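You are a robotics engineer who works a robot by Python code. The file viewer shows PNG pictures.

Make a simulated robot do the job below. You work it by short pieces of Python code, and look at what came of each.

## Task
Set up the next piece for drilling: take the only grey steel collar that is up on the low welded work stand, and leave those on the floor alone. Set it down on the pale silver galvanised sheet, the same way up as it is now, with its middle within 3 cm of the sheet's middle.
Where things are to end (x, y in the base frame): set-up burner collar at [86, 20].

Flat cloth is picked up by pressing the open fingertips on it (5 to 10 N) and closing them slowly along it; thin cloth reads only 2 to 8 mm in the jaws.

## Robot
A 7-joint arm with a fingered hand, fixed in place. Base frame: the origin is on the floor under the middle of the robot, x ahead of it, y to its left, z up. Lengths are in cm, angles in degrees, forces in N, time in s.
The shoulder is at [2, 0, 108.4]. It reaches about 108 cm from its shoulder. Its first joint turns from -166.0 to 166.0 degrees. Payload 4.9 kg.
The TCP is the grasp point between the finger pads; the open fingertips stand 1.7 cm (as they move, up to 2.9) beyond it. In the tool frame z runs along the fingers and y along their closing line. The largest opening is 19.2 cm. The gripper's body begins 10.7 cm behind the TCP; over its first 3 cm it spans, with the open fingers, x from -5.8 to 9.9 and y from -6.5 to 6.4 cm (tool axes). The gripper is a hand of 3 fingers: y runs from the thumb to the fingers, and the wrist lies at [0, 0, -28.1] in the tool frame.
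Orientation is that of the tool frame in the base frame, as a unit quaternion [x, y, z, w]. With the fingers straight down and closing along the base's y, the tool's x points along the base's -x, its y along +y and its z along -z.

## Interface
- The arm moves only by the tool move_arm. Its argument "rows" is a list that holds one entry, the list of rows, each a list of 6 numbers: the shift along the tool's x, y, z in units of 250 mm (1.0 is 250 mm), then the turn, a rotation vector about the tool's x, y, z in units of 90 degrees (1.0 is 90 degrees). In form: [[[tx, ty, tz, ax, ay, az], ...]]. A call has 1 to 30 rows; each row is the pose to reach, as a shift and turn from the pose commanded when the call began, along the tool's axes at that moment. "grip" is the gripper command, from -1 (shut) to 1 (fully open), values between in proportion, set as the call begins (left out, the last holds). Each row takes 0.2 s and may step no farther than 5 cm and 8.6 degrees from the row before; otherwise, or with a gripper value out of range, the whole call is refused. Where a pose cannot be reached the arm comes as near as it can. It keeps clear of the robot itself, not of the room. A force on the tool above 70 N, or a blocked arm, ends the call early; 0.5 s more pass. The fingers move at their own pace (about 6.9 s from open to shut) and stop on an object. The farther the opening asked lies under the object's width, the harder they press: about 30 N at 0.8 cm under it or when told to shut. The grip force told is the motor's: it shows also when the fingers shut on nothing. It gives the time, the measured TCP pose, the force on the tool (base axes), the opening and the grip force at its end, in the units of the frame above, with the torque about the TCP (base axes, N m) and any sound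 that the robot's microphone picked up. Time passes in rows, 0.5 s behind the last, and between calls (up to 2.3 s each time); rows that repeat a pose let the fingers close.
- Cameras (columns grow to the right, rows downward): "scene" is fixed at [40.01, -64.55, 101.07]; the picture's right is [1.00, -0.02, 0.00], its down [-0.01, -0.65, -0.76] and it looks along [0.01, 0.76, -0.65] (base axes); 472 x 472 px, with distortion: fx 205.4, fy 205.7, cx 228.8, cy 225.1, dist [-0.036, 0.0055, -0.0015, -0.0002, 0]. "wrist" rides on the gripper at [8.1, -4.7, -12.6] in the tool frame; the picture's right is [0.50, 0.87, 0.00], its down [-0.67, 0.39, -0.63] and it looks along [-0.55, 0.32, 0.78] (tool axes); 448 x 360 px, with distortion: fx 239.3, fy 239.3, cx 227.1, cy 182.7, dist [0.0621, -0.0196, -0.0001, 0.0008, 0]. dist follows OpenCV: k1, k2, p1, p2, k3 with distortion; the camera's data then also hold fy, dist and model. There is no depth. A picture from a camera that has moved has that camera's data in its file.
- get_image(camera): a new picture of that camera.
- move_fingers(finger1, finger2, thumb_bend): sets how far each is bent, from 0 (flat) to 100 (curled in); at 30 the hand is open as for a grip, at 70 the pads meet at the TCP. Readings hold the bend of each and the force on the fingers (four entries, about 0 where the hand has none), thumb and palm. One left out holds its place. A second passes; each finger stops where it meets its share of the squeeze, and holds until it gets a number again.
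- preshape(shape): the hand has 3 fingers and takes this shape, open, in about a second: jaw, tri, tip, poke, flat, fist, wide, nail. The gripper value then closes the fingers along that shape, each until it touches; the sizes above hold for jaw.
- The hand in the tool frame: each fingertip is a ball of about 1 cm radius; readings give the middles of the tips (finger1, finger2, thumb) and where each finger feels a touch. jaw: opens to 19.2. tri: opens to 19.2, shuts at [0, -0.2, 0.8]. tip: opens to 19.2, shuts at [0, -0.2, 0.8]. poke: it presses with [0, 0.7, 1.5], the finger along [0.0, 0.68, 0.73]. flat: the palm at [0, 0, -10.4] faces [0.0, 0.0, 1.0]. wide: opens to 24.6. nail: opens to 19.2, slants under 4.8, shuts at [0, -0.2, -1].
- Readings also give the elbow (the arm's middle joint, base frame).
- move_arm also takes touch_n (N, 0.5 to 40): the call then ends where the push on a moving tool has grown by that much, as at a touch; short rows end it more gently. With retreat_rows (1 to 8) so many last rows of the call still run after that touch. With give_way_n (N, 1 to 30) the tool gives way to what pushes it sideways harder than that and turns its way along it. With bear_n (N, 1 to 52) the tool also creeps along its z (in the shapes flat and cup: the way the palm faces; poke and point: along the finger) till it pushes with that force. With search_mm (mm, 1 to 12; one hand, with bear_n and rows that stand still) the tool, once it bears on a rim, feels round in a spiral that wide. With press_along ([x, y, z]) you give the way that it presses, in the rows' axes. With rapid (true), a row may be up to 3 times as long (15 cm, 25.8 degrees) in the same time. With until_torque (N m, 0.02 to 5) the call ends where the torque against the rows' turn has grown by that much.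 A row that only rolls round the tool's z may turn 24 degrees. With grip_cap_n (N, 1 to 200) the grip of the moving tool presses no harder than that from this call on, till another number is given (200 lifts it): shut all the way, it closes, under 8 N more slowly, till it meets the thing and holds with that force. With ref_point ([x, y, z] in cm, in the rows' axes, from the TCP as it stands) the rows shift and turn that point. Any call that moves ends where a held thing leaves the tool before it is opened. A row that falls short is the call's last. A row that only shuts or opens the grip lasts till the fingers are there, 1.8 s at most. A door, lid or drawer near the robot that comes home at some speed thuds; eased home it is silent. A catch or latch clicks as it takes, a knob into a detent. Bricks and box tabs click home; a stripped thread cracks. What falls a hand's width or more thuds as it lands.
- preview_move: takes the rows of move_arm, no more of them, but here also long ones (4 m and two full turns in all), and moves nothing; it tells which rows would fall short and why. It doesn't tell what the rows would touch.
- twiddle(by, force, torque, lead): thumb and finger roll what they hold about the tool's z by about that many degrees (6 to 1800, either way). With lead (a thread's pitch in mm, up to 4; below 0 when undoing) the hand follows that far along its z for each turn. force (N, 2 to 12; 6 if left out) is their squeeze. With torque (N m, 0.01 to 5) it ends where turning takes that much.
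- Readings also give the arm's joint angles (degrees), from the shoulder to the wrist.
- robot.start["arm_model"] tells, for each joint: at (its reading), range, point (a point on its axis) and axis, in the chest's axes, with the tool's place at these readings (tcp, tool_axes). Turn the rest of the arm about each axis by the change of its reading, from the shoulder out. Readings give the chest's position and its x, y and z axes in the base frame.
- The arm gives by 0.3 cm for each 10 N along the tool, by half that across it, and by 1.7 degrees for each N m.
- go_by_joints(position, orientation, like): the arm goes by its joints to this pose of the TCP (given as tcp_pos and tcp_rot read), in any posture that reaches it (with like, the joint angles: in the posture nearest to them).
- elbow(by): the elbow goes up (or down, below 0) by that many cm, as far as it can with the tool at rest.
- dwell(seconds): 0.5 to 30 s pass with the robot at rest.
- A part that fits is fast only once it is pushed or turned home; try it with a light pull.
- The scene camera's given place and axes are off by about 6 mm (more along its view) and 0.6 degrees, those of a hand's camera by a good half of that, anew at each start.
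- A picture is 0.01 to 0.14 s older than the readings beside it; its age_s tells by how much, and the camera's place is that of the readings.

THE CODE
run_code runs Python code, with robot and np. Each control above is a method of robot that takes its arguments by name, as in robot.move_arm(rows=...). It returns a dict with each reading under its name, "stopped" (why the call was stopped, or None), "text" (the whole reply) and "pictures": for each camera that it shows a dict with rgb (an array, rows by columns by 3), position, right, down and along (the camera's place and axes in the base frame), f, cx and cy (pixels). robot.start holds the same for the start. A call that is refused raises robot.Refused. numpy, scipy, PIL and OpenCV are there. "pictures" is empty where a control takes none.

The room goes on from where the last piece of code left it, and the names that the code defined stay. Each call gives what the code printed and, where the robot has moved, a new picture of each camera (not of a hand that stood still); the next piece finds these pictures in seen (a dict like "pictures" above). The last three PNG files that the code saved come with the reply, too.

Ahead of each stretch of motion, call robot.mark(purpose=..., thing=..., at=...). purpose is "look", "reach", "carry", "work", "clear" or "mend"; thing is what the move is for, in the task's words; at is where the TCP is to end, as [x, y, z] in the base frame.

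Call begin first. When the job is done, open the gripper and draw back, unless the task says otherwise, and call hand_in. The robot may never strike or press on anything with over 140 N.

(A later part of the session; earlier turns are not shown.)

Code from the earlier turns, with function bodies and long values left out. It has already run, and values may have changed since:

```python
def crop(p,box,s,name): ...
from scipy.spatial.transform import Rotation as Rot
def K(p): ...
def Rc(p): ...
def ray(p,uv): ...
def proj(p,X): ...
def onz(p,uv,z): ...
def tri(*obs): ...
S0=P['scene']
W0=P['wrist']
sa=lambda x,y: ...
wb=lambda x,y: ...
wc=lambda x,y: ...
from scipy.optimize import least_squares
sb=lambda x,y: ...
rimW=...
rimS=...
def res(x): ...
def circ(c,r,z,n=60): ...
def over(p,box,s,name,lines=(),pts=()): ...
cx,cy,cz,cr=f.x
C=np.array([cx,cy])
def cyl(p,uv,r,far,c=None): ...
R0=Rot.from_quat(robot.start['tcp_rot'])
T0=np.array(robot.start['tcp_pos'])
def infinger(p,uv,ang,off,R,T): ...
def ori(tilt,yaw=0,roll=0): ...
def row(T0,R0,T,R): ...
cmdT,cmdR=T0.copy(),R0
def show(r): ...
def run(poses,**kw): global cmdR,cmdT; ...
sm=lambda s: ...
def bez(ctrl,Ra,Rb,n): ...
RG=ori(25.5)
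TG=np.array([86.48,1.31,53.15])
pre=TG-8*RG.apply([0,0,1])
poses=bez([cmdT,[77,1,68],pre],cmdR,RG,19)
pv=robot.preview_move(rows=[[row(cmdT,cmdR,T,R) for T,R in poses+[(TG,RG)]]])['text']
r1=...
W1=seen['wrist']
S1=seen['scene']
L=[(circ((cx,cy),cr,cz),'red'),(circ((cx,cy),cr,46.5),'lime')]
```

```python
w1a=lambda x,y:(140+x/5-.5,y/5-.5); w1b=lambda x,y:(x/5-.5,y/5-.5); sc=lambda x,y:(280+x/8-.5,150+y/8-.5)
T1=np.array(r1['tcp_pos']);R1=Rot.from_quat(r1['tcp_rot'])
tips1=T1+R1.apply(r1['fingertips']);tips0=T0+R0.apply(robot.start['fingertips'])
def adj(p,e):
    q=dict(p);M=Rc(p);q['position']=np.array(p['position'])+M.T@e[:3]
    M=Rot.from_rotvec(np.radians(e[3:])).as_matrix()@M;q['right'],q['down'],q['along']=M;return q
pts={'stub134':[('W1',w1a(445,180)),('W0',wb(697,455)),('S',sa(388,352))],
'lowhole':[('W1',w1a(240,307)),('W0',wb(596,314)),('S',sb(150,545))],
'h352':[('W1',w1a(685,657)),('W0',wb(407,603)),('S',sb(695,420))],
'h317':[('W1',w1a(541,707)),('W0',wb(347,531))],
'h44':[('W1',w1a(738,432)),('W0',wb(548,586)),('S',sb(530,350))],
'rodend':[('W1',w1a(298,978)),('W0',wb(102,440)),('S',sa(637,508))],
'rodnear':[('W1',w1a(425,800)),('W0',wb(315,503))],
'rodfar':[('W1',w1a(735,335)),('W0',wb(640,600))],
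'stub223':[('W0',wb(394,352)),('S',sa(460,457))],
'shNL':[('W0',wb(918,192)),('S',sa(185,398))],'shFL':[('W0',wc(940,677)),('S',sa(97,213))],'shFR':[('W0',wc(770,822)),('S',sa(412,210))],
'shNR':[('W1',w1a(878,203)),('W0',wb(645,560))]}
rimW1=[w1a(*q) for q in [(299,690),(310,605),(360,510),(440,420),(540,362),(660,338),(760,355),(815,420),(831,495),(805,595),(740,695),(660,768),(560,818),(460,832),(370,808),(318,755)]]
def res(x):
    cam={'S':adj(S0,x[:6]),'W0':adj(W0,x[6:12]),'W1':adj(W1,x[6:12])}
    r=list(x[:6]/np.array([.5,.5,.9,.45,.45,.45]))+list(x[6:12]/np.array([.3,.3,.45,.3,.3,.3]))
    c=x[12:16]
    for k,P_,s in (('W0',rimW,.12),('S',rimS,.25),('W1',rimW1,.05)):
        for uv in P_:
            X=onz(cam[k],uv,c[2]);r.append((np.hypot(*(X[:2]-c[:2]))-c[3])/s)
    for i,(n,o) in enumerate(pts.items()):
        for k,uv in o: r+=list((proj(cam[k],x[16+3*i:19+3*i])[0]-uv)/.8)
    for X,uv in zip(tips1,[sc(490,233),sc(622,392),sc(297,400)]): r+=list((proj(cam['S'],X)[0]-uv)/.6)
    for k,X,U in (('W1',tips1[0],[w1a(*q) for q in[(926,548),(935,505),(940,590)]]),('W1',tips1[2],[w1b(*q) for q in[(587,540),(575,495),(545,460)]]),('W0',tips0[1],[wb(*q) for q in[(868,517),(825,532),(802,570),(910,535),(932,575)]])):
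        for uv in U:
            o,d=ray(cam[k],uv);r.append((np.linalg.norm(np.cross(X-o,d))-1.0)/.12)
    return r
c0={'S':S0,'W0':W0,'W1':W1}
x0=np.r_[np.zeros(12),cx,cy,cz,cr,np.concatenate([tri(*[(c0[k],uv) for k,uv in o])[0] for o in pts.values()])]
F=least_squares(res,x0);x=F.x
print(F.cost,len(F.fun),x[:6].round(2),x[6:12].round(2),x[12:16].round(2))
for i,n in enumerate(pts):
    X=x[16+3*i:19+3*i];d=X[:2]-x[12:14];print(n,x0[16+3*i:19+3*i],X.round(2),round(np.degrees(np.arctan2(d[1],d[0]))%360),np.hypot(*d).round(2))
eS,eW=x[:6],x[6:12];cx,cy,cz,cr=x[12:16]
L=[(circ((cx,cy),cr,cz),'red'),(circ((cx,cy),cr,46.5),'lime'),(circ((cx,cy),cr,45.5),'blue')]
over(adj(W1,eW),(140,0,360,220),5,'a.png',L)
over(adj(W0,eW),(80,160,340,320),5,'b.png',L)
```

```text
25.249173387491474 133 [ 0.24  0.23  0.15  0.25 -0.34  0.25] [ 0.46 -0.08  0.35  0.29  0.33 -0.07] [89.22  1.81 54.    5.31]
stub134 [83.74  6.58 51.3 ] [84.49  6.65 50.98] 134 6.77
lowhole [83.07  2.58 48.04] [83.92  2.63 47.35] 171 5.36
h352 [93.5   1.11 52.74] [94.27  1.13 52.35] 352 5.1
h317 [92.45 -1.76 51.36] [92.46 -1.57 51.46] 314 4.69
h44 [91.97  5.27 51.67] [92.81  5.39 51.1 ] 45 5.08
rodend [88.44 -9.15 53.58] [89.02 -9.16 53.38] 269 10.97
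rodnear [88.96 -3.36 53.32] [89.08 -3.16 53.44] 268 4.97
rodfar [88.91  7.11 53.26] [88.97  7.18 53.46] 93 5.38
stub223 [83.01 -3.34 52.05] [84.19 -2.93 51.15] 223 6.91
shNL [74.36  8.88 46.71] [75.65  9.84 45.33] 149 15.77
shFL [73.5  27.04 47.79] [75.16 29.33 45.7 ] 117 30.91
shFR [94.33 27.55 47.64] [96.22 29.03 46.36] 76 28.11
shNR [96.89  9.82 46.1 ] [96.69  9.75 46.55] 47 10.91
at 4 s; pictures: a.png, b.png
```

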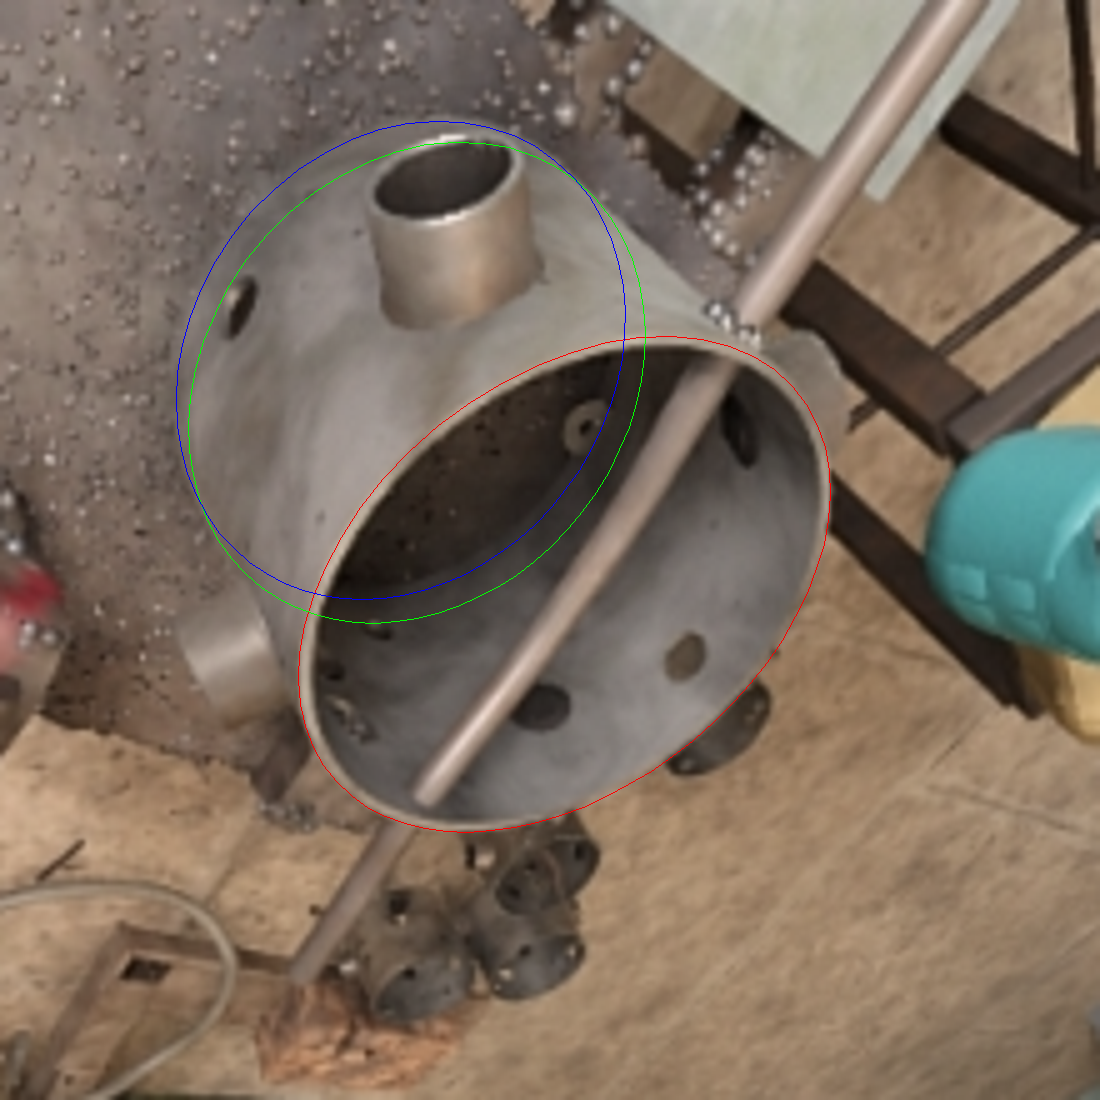

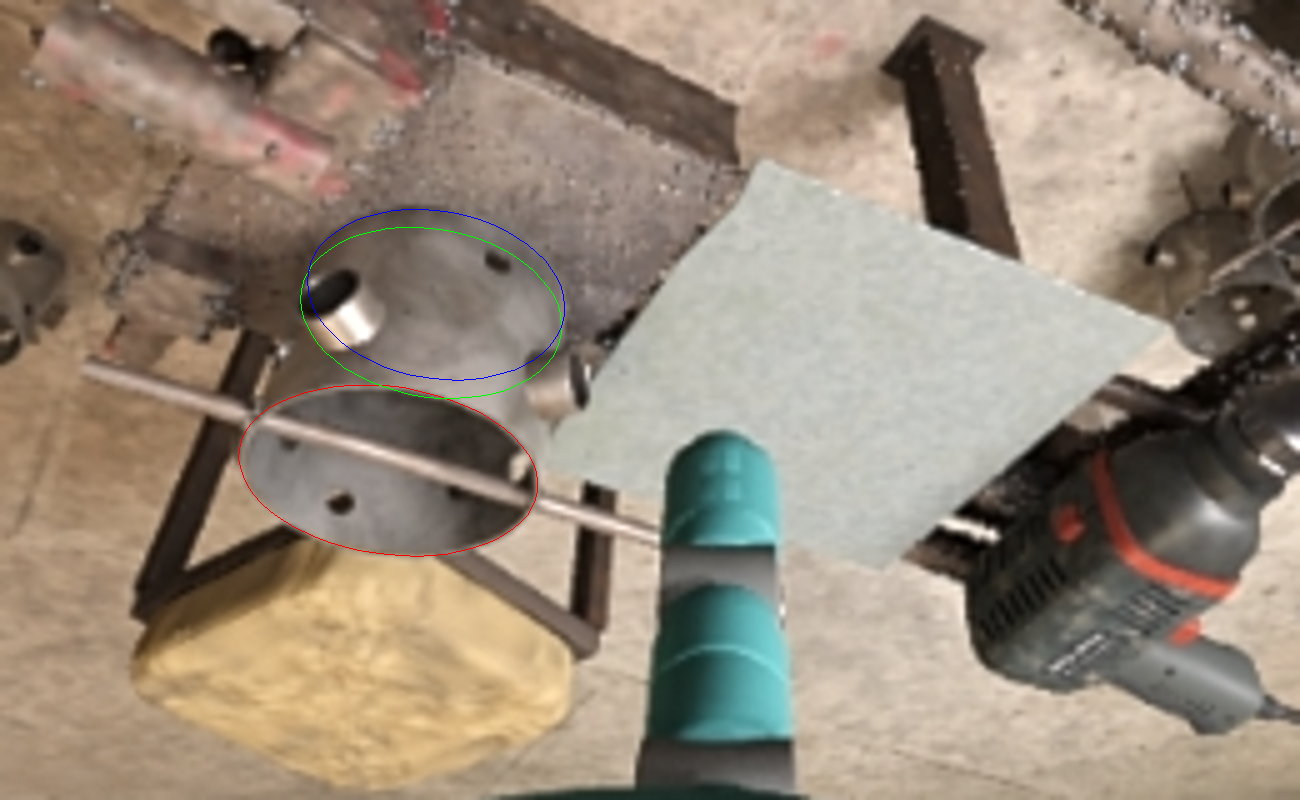

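```python
W1a=adj(W1,eW)
print('thumb joint',infinger(W1a,w1b(367,548),-np.pi/2,1.1,R1,T1),'f1 joint',infinger(W1a,(384,98),np.pi/6,1.1,R1,T1))
def grasp(al,zf=52.8,Rb=6.3):
    a=np.radians(al);phi=2*np.arctan(np.tan(np.pi/6)/np.cos(a));r=Rb*np.sin(phi)/np.cos(np.pi/6)
    R=ori(al);T=np.array([cx+Rb*np.cos(phi),cy,zf])-R.apply([0,r/2,.7]);return T,R,r,np.degrees(phi)
for al in (29,30,31,32):
    T,R,r,phi=grasp(al);print(al,T.round(2),round(r,2),round(phi),robot.preview_move(rows=[[row(cmdT,cmdR,T,R)]])['text'])
W0a=adj(W0,eW);Sa=adj(S0,eS)
print('bracket red corner',tri((W1a,w1b(730,595)),(W0a,wb(400,222))))
print('pipe end',tri((W1a,w1b(580,742)),(W0a,wb(325,180))))
print('drill button',tri((Sa,sa(248,153)),(W0a,wc(882,795))),'chuck',tri((Sa,sc(55,212)),(W0a,wc(1035,718))))
print('rod far at top of pic',onz(W1a,w1a(955,0),53.45), onz(W0a,wb(795,645),53.45), onz(W0a,wb(935,690),53.45))
```

```text
thumb joint (np.float64(7.84), np.float64(-2.4)) f1 joint (np.float64(8.62), np.float64(-2.21))
29 [88.43  1.81 51.79] 6.69 67 every row is in reach
fingertips at the last pose, as now bent (base frame): [[92.1, 8.6, 53.1], [92.1, -5.0, 53.1], [81.8, 1.8, 47.3]]
30 [88.38  1.81 51.73] 6.72 67 every row is in reach
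fingertips at the last pose, as now bent (base frame): [[92.1, 8.6, 53.1], [92.1, -5.0, 53.1], [81.8, 1.8, 47.1]]
31 [88.33  1.81 51.66] 6.74 68 every row is in reach
fingertips at the last pose, as now bent (base frame): [[92.0, 8.6, 53.1], [92.0, -5.0, 53.1], [81.9, 1.8, 46.9]]
32 [88.28  1.81 51.6 ] 6.77 68 every row is in reach
fingertips at the last pose, as now bent (base frame): [[91.9, 8.6, 53.1], [91.9, -5.0, 53.1], [81.9, 1.8, 46.7]]
bracket red corner (array([82.06, -4.1 , 48.09]), [0.18, 0.18])
pipe end (array([79.47, -6.54, 50.29]), [0.0, 0.0])
drill button (array([85.19, 31.49, 49.01]), [0.1, 0.1]) chuck (array([72.98, 34.51, 48.83]), [0.21, 0.21])
rod far at top of pic [88.89338903 11.90588543 53.45      ] [88.72258229 12.6915309  53.45      ] [88.78266037 18.10645279 53.45      ]
at 4 s; pictures: scene, wrist
```

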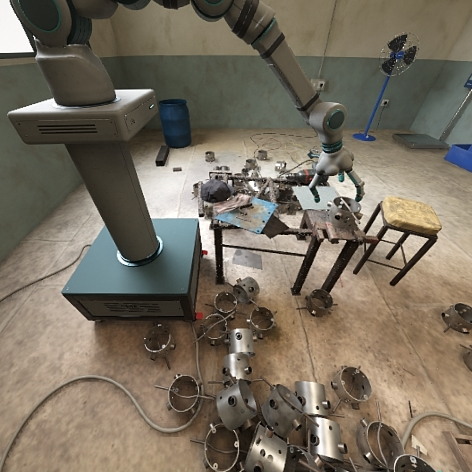

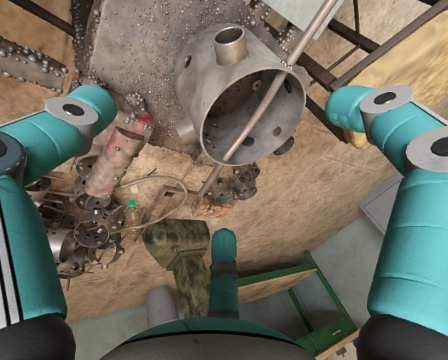

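```python
TG,RG,r_,phi=grasp(30.7,52.85)
robot.mark(purpose='reach',thing='grey steel collar on the work stand',at=TG.round(1).tolist())
poses=bez([cmdT,TG+[-1.6,0,4.5],TG],cmdR,RG,14)
r2=run(poses,touch_n=6)
```

```text
{'stopped': None, 'time_s': 9.2, 'tcp_pos': [88.39, 1.7, 51.83], 'tcp_rot': [0.682, 0.681, 0.188, 0.187], 'contact_force': [0.5, 0.8, -0.3], 'ft_torque': [0.0, 0.02, -0.02], 'grip_width': 13.41, 'gripper_force': 0.0, 'shape': 'jaw', 'bend': [41.0, 41.0, 42.0], 'finger forces': [0.0, 0.0, 0.1, 0.1, 0.0, 0.1], 'fingertips': [[6.78, 3.95, 0.7], [-6.83, 3.92, 0.67], [-0.03, -7.89, 0.81]], 'joint angles': [-6.8, 104.8, -1.7, 21.5, -8.0, 25.2, 13.1], 'elbow': [35.89, 4.02, 95.69], "joints allow a turn about the tool's z of": [160.0, -180.0]}
at 9 s; pictures: scene, wrist
```

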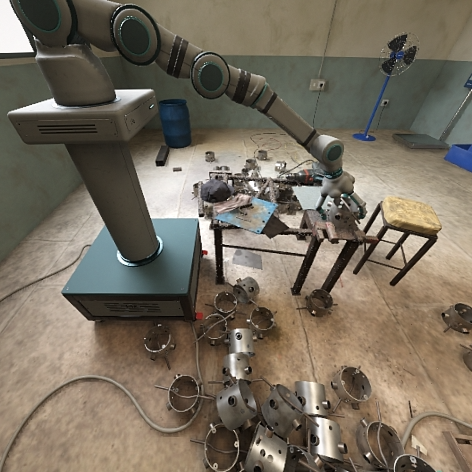

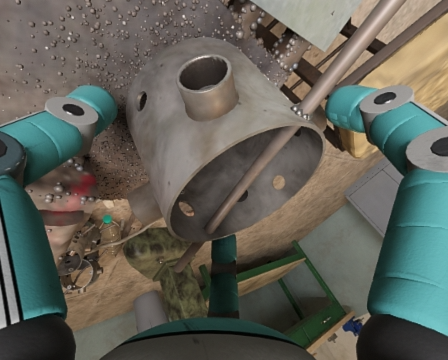

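```python
W2=seen['wrist'];S2=seen['scene'];W2a=adj(W2,eW)
T2=np.array(r2['tcp_pos']);R2=Rot.from_quat(r2['tcp_rot']);tips2=T2+R2.apply(r2['fingertips']);print(tips2)
L=[(circ((cx,cy),cr,cz),'red'),(circ((cx,cy),cr,45.3),'lime')]
over(W2a,(60,0,420,300),3,'a.png',L,[(tips2,'yellow')])
over(adj(S2,eS),(305,170,385,250),12,'b.png',L,[(tips2,'yellow')])
```

```text
[[92.14886085  8.47380797 53.2608706 ]
 [92.09427945 -5.13614227 53.24762924]
 [82.02474441  1.68452481 47.09794107]]
at 9 s; pictures: a.png, b.png
```

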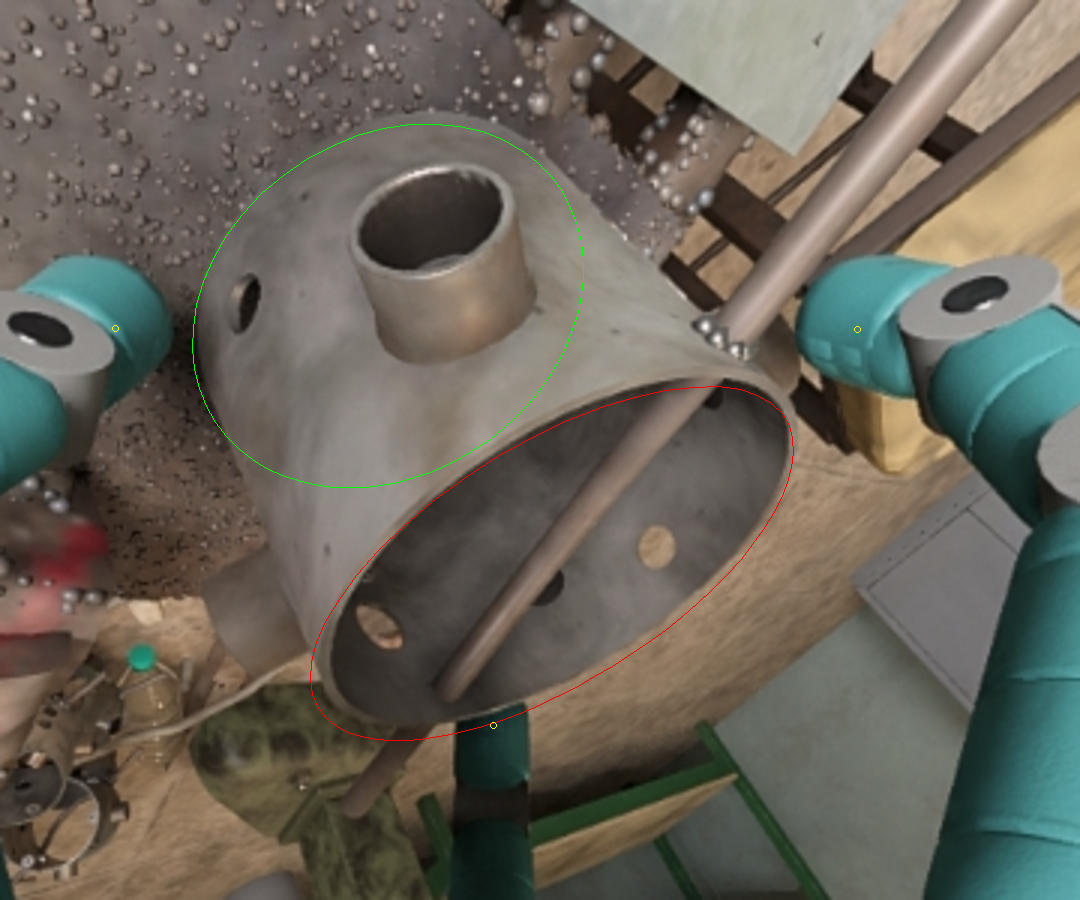

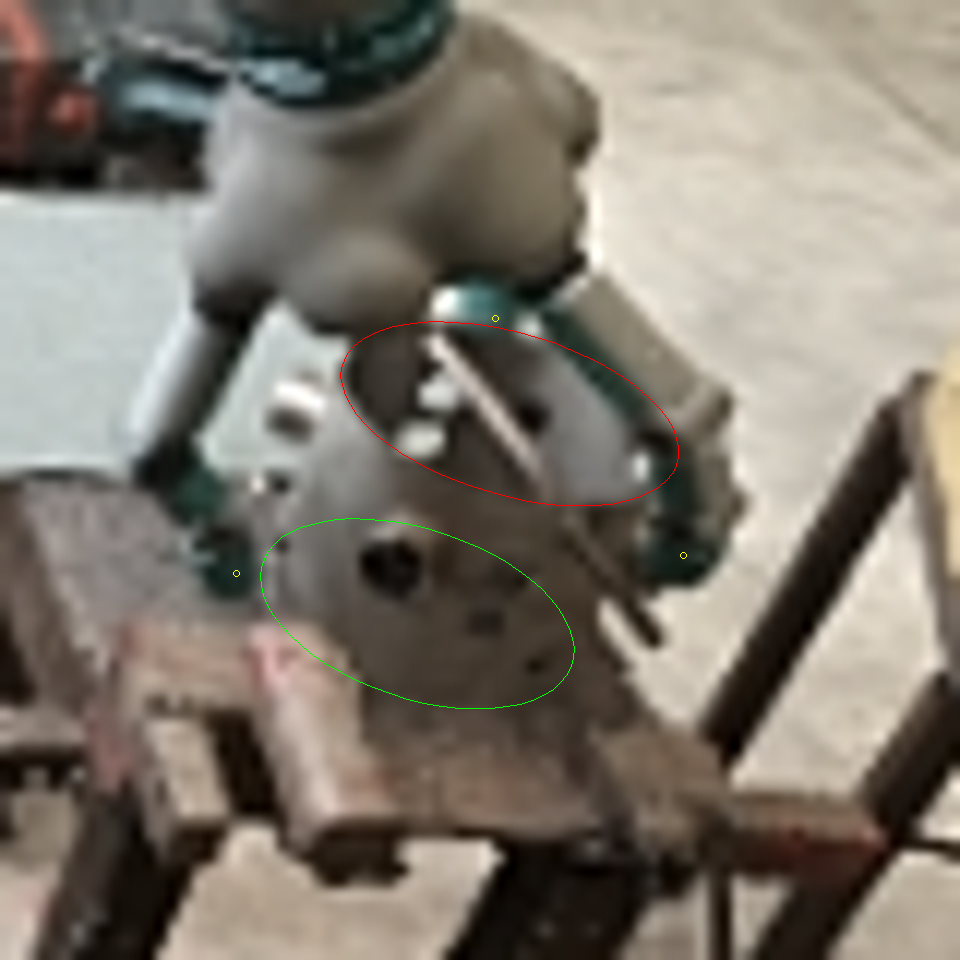

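```python
TG,RG,r_,phi=grasp(31.0,52.55);TG=TG+[0,.15,0]
robot.mark(purpose='reach',thing='grey steel collar on the work stand',at=TG.round(1).tolist())
r3=run([(TG,RG)]*7,grip=-1)
```

```text
{'stopped': None, 'time_s': 11.7, 'tcp_pos': [88.19, 1.91, 51.43], 'tcp_rot': [0.682, 0.683, 0.186, 0.186], 'contact_force': [-0.9, -0.4, -0.5], 'mean force': [0.11, -0.14, -0.13], 'ft_torque': [-0.04, 0.31, 0.08], 'grip_width': 10.69, 'gripper_force': 29.8, 'shape': 'jaw', 'bend': [47.0, 48.0, 47.0], 'finger forces': [25.2, 25.2, 0.1, 0.0, 22.7, 0.1], 'fingertips': [[5.74, 3.29, 0.76], [-5.46, 3.03, 0.75], [0.0, -6.29, 0.67]], 'touch': [[5.03, 2.97, 0.66], [-4.89, 2.94, 0.56], [0.06, -5.74, 0.96]], 'joint angles': [-6.9, 106.3, -2.8, 20.6, -8.1, 25.8, 13.3], 'elbow': [35.46, 3.99, 95.02], "joints allow a turn about the tool's z of": [160.0, -180.0]}
at 12 s; pictures: scene, wrist
```

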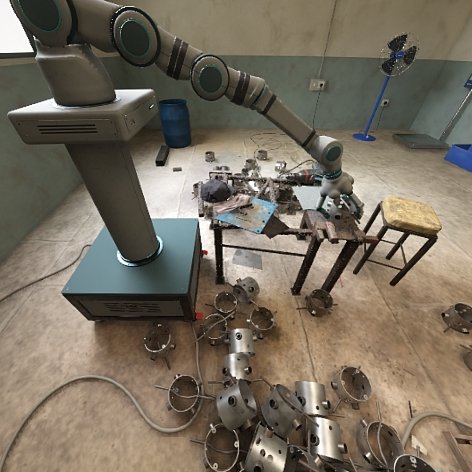

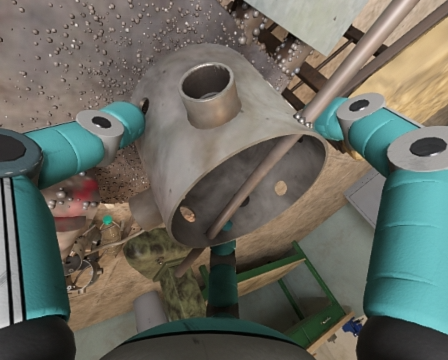

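```python
W3=seen['wrist']
up=TG+[-0.4,0.4,4.0]
robot.mark(purpose='carry',thing='grey steel collar',at=up.round(1).tolist())
r4=run(bez([cmdT,TG+[0,0,2.5],up],cmdR,RG,7))
```

```text
{'stopped': None, 'time_s': 13.5, 'tcp_pos': [88.03, 2.37, 55.5], 'tcp_rot': [0.683, 0.68, 0.189, 0.189], 'contact_force': [0.7, 0.1, -5.6], 'ft_torque': [-0.02, 0.1, 0.01], 'grip_width': 10.17, 'gripper_force': 29.8, 'shape': 'jaw', 'bend': [47.0, 49.0, 49.0], 'finger forces': [31.5, 26.1, 0.0, 0.0, 18.1, 0.0], 'fingertips': [[5.8, 3.09, 0.84], [-5.24, 2.66, 0.7], [-0.01, -5.83, 0.76]], 'touch': [[5.3, 2.85, 0.69], [-4.72, 2.64, 0.71], [0.21, -5.2, 0.93]], 'joint angles': [-7.2, 89.1, 8.4, 32.2, -11.0, 19.9, 16.6], 'elbow': [37.25, 4.48, 102.3], "joints allow a turn about the tool's z of": [150.0, -190.0]}
at 13 s; pictures: scene, wrist
```

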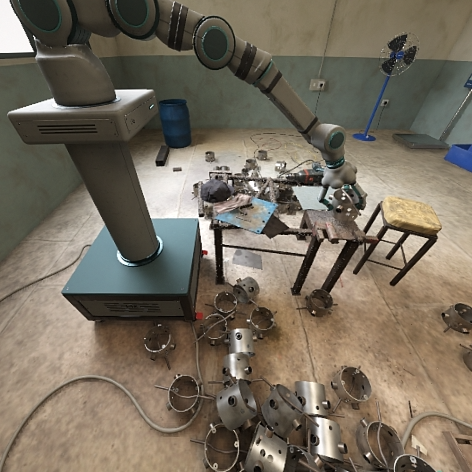

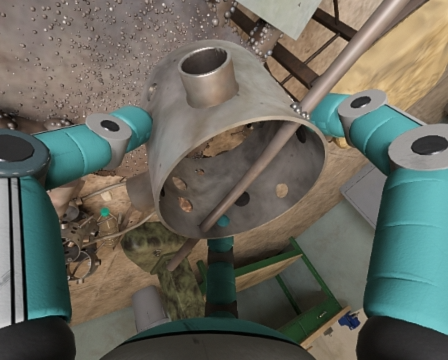

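```python
W4=seen['wrist'];S4=seen['scene']
crop(W4,(100,20,370,290),4,'a.png')
crop(S4,(305,165,385,245),12,'b.png')
crop(W2,(100,20,370,290),4,'c.png')
```

```text
at 13 s; pictures: a.png, b.png, c.png
```

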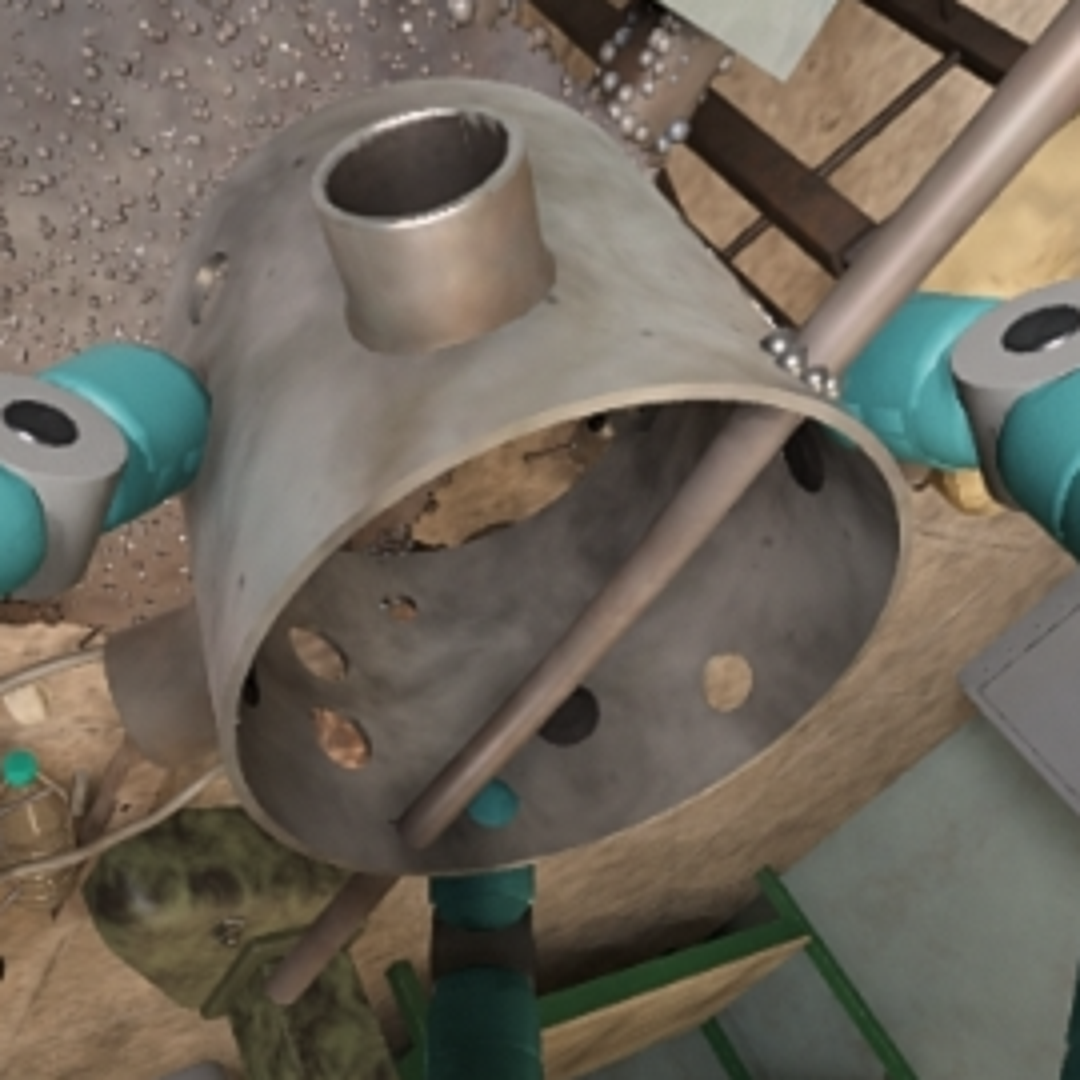

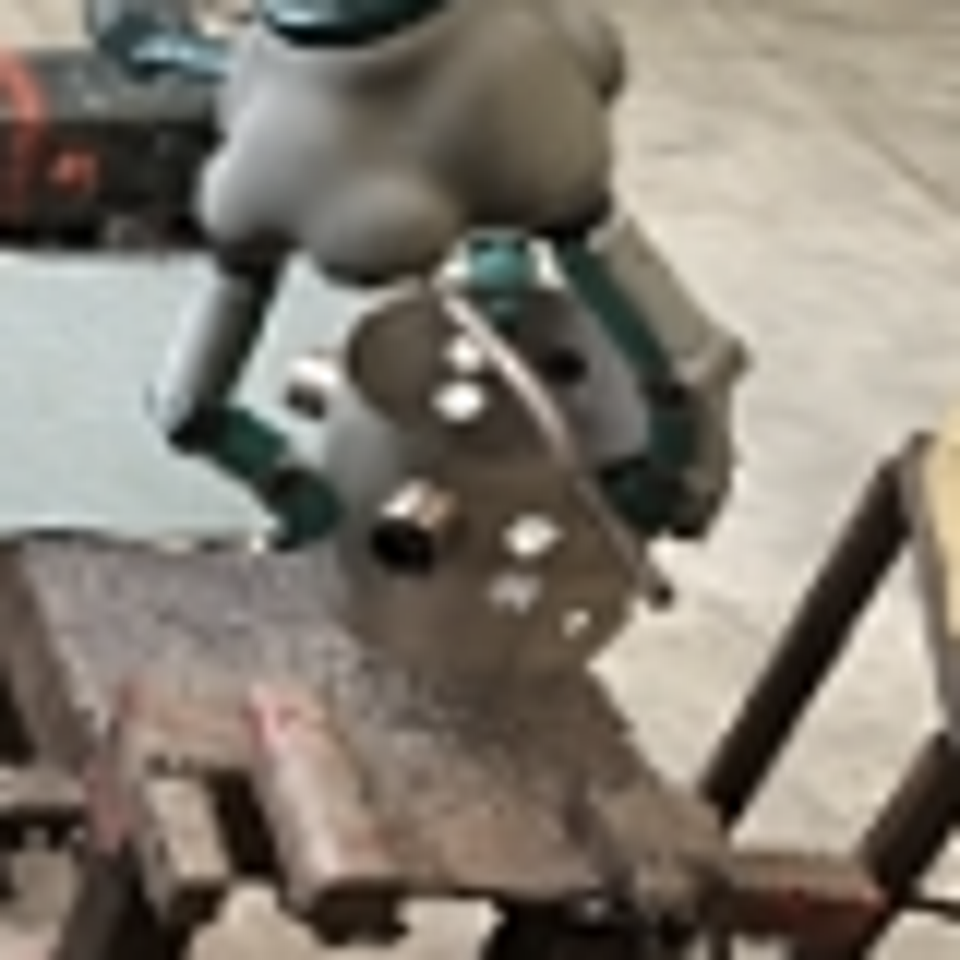

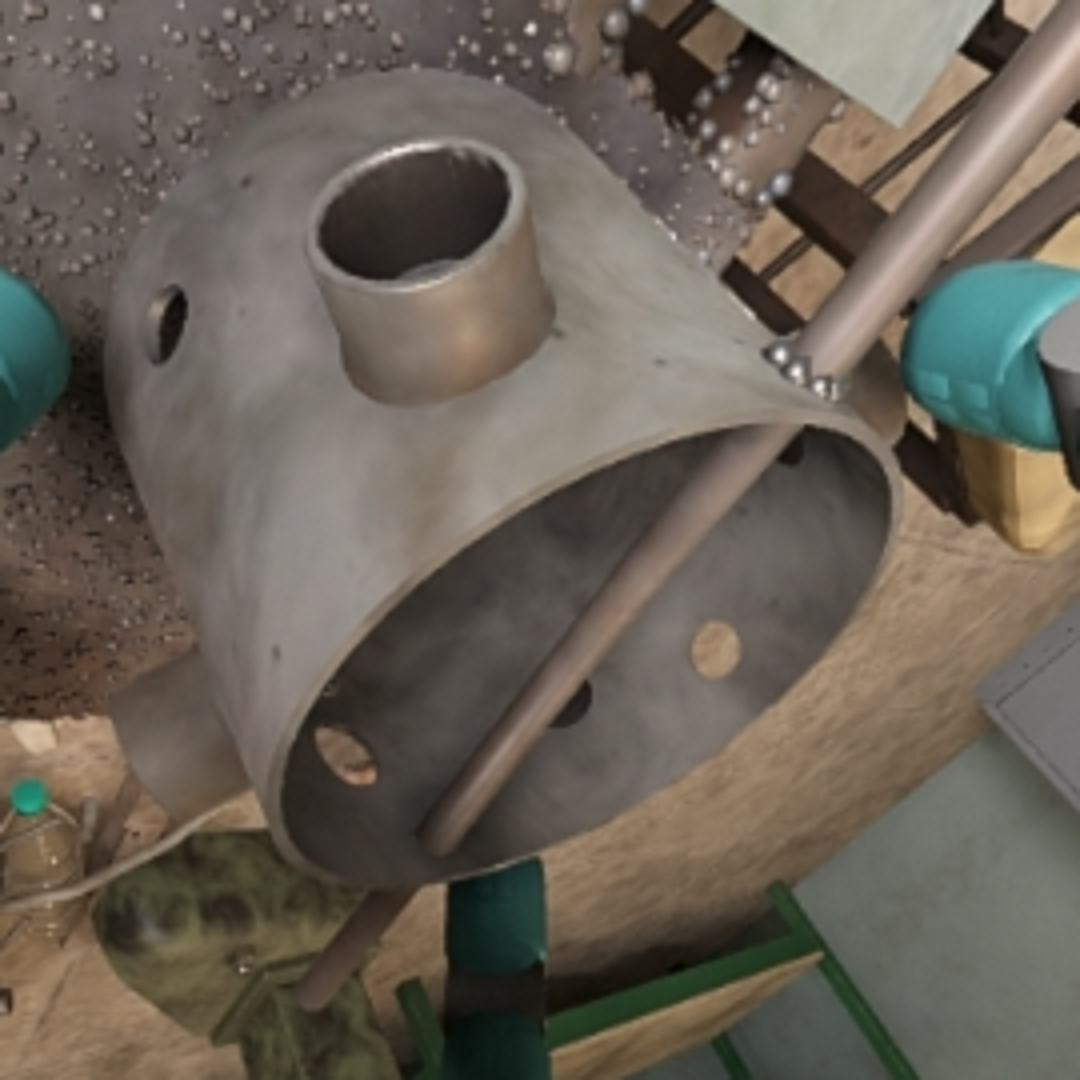

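```python
w4=lambda x,y:(100+x/4-.5,20+y/4-.5)
f2={'stub134':(416,216),'lowhole':(167,324),'h352':(715,650),'rodend':(311,1000),'rodnear':(438,840),'rodfar':(820,368),'shNR':(898,127)}
f4={'stub134':(417,168),'lowhole':(209,288),'h352':(727,682),'rodend':(281,994),'rodnear':(416,835),'rodfar':(820,360),'h44':(803,455)}
for n,q in f2.items(): pts[n].append(('W2',w4(*q)))
pts['shNR']=[o for o in pts['shNR'] if o[0]!='W0']+[('W4',w4(783,81))]
rimW2=[w4(*q) for q in[(266,790),(290,710),(360,610),(470,520),(600,445),(750,407),(850,415),(902,490),(875,590),(790,692),(650,800),(520,865),(380,888),(295,860)]]
def res(x):
    cam={'S':adj(S0,x[:6])};cam.update({k:adj(v,x[6:12]) for k,v in dict(W0=W0,W1=W1,W2=W2,W4=W4).items()})
    r=list(x[:6]/np.array([.5,.5,.9,.45,.45,.45]))+list(x[6:12]/np.array([.3,.3,.45,.3,.3,.3]))
    c=x[12:16]
    for k,P_,s in (('W0',rimW,.12),('S',rimS,.25),('W1',rimW1,.06),('W2',rimW2,.08)):
        for uv in P_:
            X=onz(cam[k],uv,c[2]);r.append((np.hypot(*(X[:2]-c[:2]))-c[3])/s)
    for i,(n,o) in enumerate(pts.items()):
        for k,uv in o: r+=list((proj(cam[k],x[16+3*i:19+3*i])[0]-uv)/.9)
    for X,uv in zip(tips1,[sc(490,233),sc(622,392),sc(297,400)]): r+=list((proj(cam['S'],X)[0]-uv)/.6)
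    for k,X,U in (('W1',tips1[0],[w1a(*q) for q in[(926,548),(935,505),(940,590)]]),('W1',tips1[2],[w1b(*q) for q in[(587,540),(575,495),(545,460)]]),('W0',tips0[1],[wb(*q) for q in[(868,517),(825,532),(802,570),(910,535),(932,575)]])):
        for uv in U:
            o,d=ray(cam[k],uv);r.append((np.linalg.norm(np.cross(X-o,d))-1.0)/.15)
    return r
F=least_squares(res,x);x=F.x
print(F.cost,len(F.fun),x[:6].round(2),x[6:12].round(2),x[12:16].round(2))
eS,eW=x[:6],x[6:12];cx,cy,cz,cr=x[12:16]
M={n:x[16+3*i:19+3*i] for i,n in enumerate(pts)}
for n in M: print(n,M[n].round(2))
C=np.array([cx,cy]);W2a=adj(W2,eW)
for z in (44.6,45,45.4):
    print(z,[np.hypot(*(onz(W2a,w4(*q),z)[:2]-C)).round(2) for q in[(400,69),(250,122),(150,222),(105,340)]],np.hypot(*(onz(adj(W0,eW),wb(500,246),z)[:2]-C)).round(2))
top=np.array([cx,cy,cz])
def fitpose(W,feat,g):
    Wa=adj(W,eW)
    f=least_squares(lambda p:np.concatenate([proj(Wa,p[:3]+Rot.from_rotvec(p[3:]).apply(M[n]-top))[0]-w4(*q) for n,q in feat.items()]),g)
    print('top centre',f.x[:3].round(2),'rot',np.degrees(f.x[3:]).round(1),f.fun.round(1));return f.x
p4=fitpose(W4,f4,np.r_[top+[0,0,4],0,0,0])
```

```text
63.59408236082035 161 [ 0.01  0.33 -0.53  0.32 -0.27  0.2 ] [ 0.33  0.09  0.07 -0.2   0.09 -0.01] [89.37  1.84 53.74  5.44]
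stub134 [84.59  6.77 50.64]
lowhole [83.99  2.68 46.87]
h352 [94.6   1.19 52.02]
h317 [92.64 -1.59 51.17]
h44 [93.09  5.5  50.72]
rodend [89.22 -9.27 53.12]
rodnear [89.42 -3.28 53.01]
rodfar [89.61  7.46 52.86]
stub223 [84.25 -2.98 50.93]
shNL [75.6   9.89 45.03]
shFL [75.11 29.69 45.28]
shFR [96.47 29.45 45.8 ]
shNR [97.84 10.16 45.27]
44.6 [np.float64(5.44), np.float64(5.35), np.float64(5.33), np.float64(5.39)] 5.13
45 [np.float64(5.61), np.float64(5.57), np.float64(5.52), np.float64(5.5)] 5.51
45.4 [np.float64(5.78), np.float64(5.78), np.float64(5.72), np.float64(5.62)] 5.89
top centre [88.68  2.48 57.29] rot [  1.  -10.1  -1.4] [ 0.3 -0.8 -0.2 -0.3  0.8 -0.1  0.2  0.1  0.4  0.2 -0.6  1.  -0.7 -0.1]
at 13 s; pictures: none, as the robot has not moved
```

```python
T4=np.array(r4['tcp_pos']);R4=Rot.from_quat(r4['tcp_rot']);H=8.95
def place(pp,T,R,al,goal=np.array([85.6,19.8]),zs=45.3):
    topT=R.inv().apply(pp[:3]-T);Rrel=R.inv()*Rot.from_rotvec(pp[3:])
    yaw=np.degrees(np.arctan2(goal[1],goal[0]-2));Rp=ori(al,yaw);u=np.array([np.cos(np.radians(yaw)),np.sin(np.radians(yaw)),0])
    edge=Rp.apply(topT+Rrel.apply([-cr,0,-H]));Tp=np.r_[goal,zs]-cr*u-edge
    ax=(Rp*Rrel).apply([0,0,1])
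    return Tp,Rp,np.linalg.norm(Tp+Rp.apply([0,0,-28.1])-[2,0,108.4]),np.degrees(np.arccos(ax[2])),ax
for al in np.arange(22,29,.5):
    TP,RP,dw,tl,ax=place(p4,T4,R4,al);print(al,TP.round(2),round(dw,2),round(tl,1))
    if dw<78.95:break
ab=TP+[0,0,2.2]
poses=bez([cmdT,cmdT+[-.3,5,2],ab+[0,-1,4],ab],cmdR,RP,14)
pv=robot.preview_move(rows=[[row(cmdT,cmdR,T,R) for T,R in poses+[(TP-[0,0,.6],RP)]]])['text'];print(pv)
if 'every row' in pv:
    robot.mark(purpose='carry',thing='grey steel collar to the galvanised sheet',at=ab.round(1).tolist())
    r5=run(poses)
```

```text
22.0 [84.62 19.2  52.68] 80.0 1.4
22.5 [84.56 19.18 52.72] 79.75 1.8
23.0 [84.5  19.17 52.76] 79.5 2.2
23.5 [84.43 19.15 52.79] 79.25 2.7
24.0 [84.37 19.14 52.83] 79.01 3.2
24.5 [84.3  19.12 52.86] 78.77 3.7
every row is in reach
fingertips at the last pose, as now bent (base frame): [[86.0, 25.4, 52.9], [88.2, 14.5, 52.8], [79.4, 17.9, 49.3]]
{'stopped': None, 'time_s': 16.8, 'tcp_pos': [84.37, 19.04, 55.18], 'tcp_rot': [0.607, 0.766, 0.167, 0.13], 'contact_force': [-0.1, 0.4, -5.7], 'ft_torque': [-0.06, 0.07, -0.02], 'grip_width': 10.18, 'gripper_force': 29.9, 'shape': 'jaw', 'bend': [46.0, 49.0, 50.0], 'finger forces': [32.7, 29.1, 0.0, 0.1, 10.3, 0.0], 'fingertips': [[5.9, 3.08, 0.85], [-5.11, 2.88, 0.73], [0.02, -5.69, 0.71]], 'touch': [[5.37, 2.97, 0.75], [-4.56, 2.83, 0.7], [0.2, -5.07, 0.88]], 'joint angles': [-18.2, 93.0, 3.6, 28.4, -3.6, 30.6, 7.6], 'elbow': [35.89, 11.19, 101.18], "joints allow a turn about the tool's z of": [160.0, -180.0]}
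at 17 s; pictures: scene, wrist
```

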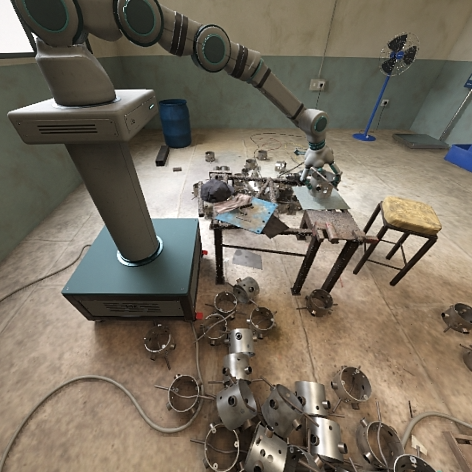

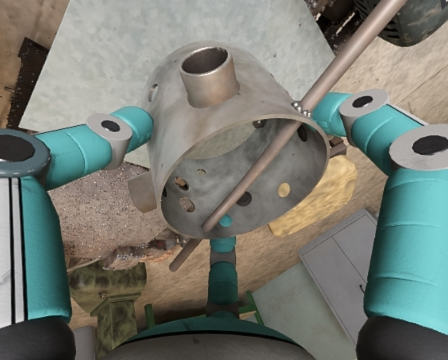

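```python
W5=seen['wrist']
end=TP-[0,0,.7]
robot.mark(purpose='carry',thing='grey steel collar onto the galvanised sheet',at=TP.round(1).tolist())
a=cmdT.copy()
poses=[(a+(end-a)*s,RP) for s in (.15,.31,.45,.56,.64,.71,.77,.83,.89,.95,1)]
r6=run(poses,touch_n=5)
```

```text
{'stopped': None, 'time_s': 19.5, 'tcp_pos': [84.37, 18.99, 52.4], 'tcp_rot': [0.607, 0.766, 0.167, 0.131], 'contact_force': [0.0, -0.7, -2.3], 'ft_torque': [-0.02, 0.14, 0.01], 'grip_width': 10.14, 'gripper_force': 30.3, 'shape': 'jaw', 'bend': [46.0, 49.0, 50.0], 'finger forces': [31.9, 31.2, 0.0, 0.1, 8.4, 0.0], 'fingertips': [[5.81, 3.39, 0.76], [-5.3, 2.89, 0.71], [-0.02, -5.61, 0.73]], 'touch': [[5.2, 3.25, 0.76], [-4.73, 2.82, 0.76], [0.16, -5.01, 0.93]], 'joint angles': [-18.3, 102.8, -1.6, 21.3, -3.7, 33.1, 7.6], 'elbow': [34.93, 11.0, 97.06], "joints allow a turn about the tool's z of": [160.0, -180.0]}
at 19 s; pictures: scene, wrist
```

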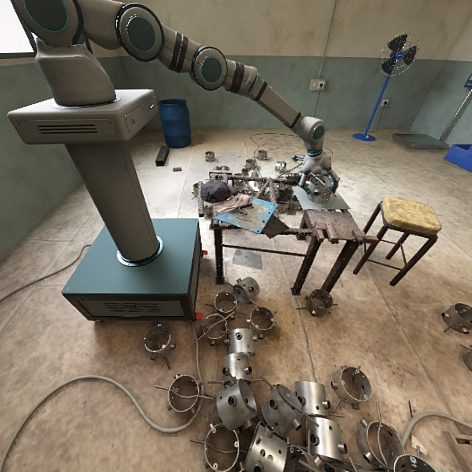

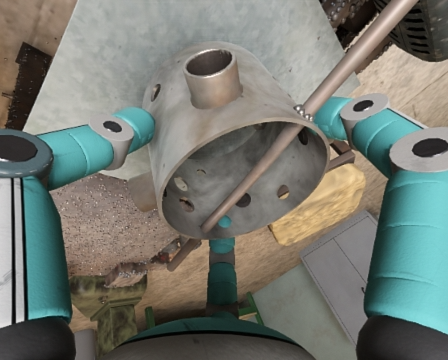

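```python
e2=cmdT-[0,0,.2]
robot.mark(purpose='clear',thing='grey steel collar on the galvanised sheet',at=e2.round(1).tolist())
r7=run([(e2,RP)]*5,grip=0.47)
W7=r7['pictures'].get('wrist') or robot.get_image(camera='wrist')['pictures']['wrist']
crop(W7,(100,20,370,290),4,'a.png')
```

```text
{'stopped': None, 'time_s': 21.4, 'tcp_pos': [84.33, 19.09, 52.04], 'tcp_rot': [0.607, 0.766, 0.169, 0.132], 'contact_force': [-0.7, 0.1, 1.2], 'mean force': [0.21, 0.17, -0.29], 'ft_torque': [0.01, 0.05, 0.01], 'grip_width': 14.27, 'gripper_force': 0.0, 'shape': 'jaw', 'bend': [40.0, 41.0, 40.0], 'finger forces': [0.1, 0.0, 0.0, 0.1, 0.1, 0.0], 'fingertips': [[6.99, 4.04, 0.77], [-7.04, 3.97, 0.9], [-0.01, -8.07, 0.83]], 'joint angles': [-18.3, 104.7, -2.8, 19.8, -3.6, 33.7, 7.6], 'elbow': [34.61, 10.91, 96.39], "joints allow a turn about the tool's z of": [160.0, -180.0]}
at 21 s; pictures: scene, wrist, a.png
```

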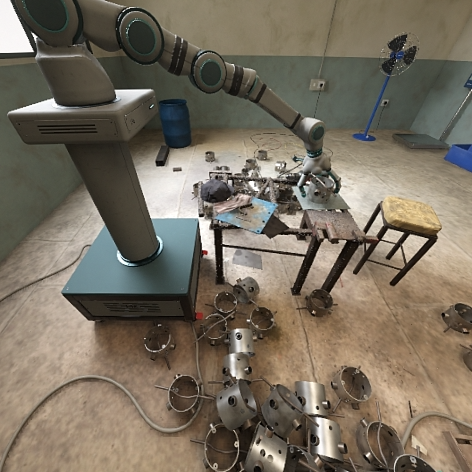

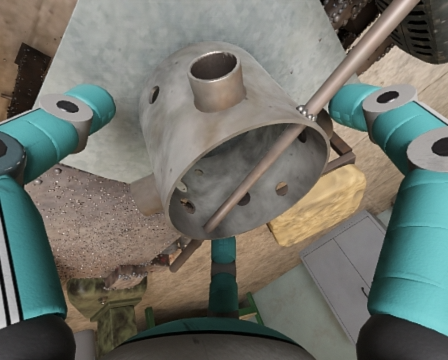

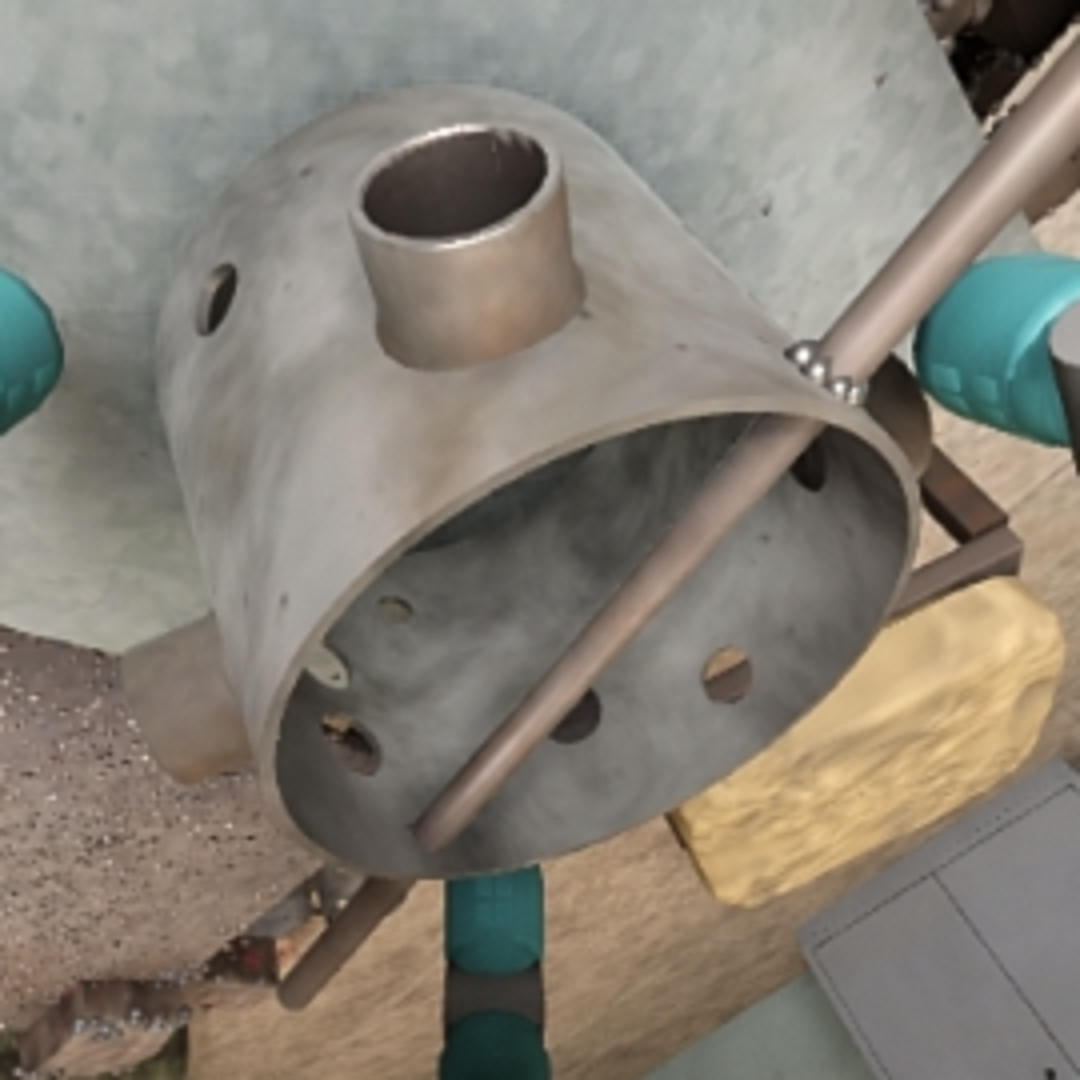

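```python
f7={'stub134':(456,186),'lowhole':(216,299),'h352':(727,675),'rodend':(292,996),'rodnear':(430,837),'rodfar':(843,372),'h44':(808,458)}
p7=fitpose(W7,f7,np.r_[86,20,54,0,0,.2])
if np.hypot(p7[0]-86,p7[1]-20)<1.8:
    out=cmdT+[-6,-1.4,17]
    robot.mark(purpose='clear',thing='grey steel collar on the galvanised sheet',at=out.round(1).tolist())
    r8=run(bez([cmdT,cmdT+[0,0,9],out],cmdR,RP,11),grip=1)
    W8=r8['pictures'].get('wrist') or robot.get_image(camera='wrist')['pictures']['wrist']
    S8=r8['pictures'].get('scene') or robot.get_image(camera='scene')['pictures']['scene']
    L=[(circ((86,20),cr,53.9),'red'),(circ((86,20),cr,45),'lime')]
    over(adj(S8,eS),(270,140,390,260),8,'a.png',L)
    over(adj(W8,eW),(80,0,380,220),4,'b.png',L)
    crop(S0,(270,140,390,260),8,'c.png')
```

```text
top centre [85.53 19.52 54.19] rot [ 0.8  0.1 10.9] [-0.  -0.4  0.1 -0.8  1.1  0.2 -0.   0.2  0.7  0.3 -0.4  1.2 -1.2 -0.6]
{'stopped': None, 'time_s': 24.1, 'tcp_pos': [78.31, 17.62, 69.05], 'tcp_rot': [0.607, 0.766, 0.168, 0.132], 'contact_force': [-0.1, -0.6, -0.2], 'ft_torque': [0.01, 0.04, 0.0], 'grip_width': 19.11, 'gripper_force': 0.0, 'shape': 'jaw', 'bend': [30.0, 30.0, 30.0], 'finger forces': [0.1, 0.0, 0.0, 0.0, 0.1, 0.1], 'fingertips': [[9.29, 5.36, 0.69], [-9.07, 5.31, 0.77], [0.09, -10.57, 0.72]], 'joint angles': [-18.8, 53.1, 19.8, 61.6, -6.1, 21.2, 10.7], 'elbow': [33.08, 10.67, 120.76], "joints allow a turn about the tool's z of": [160.0, -180.0]}
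at 24 s; pictures: scene, wrist, a.png, b.png, c.png
```

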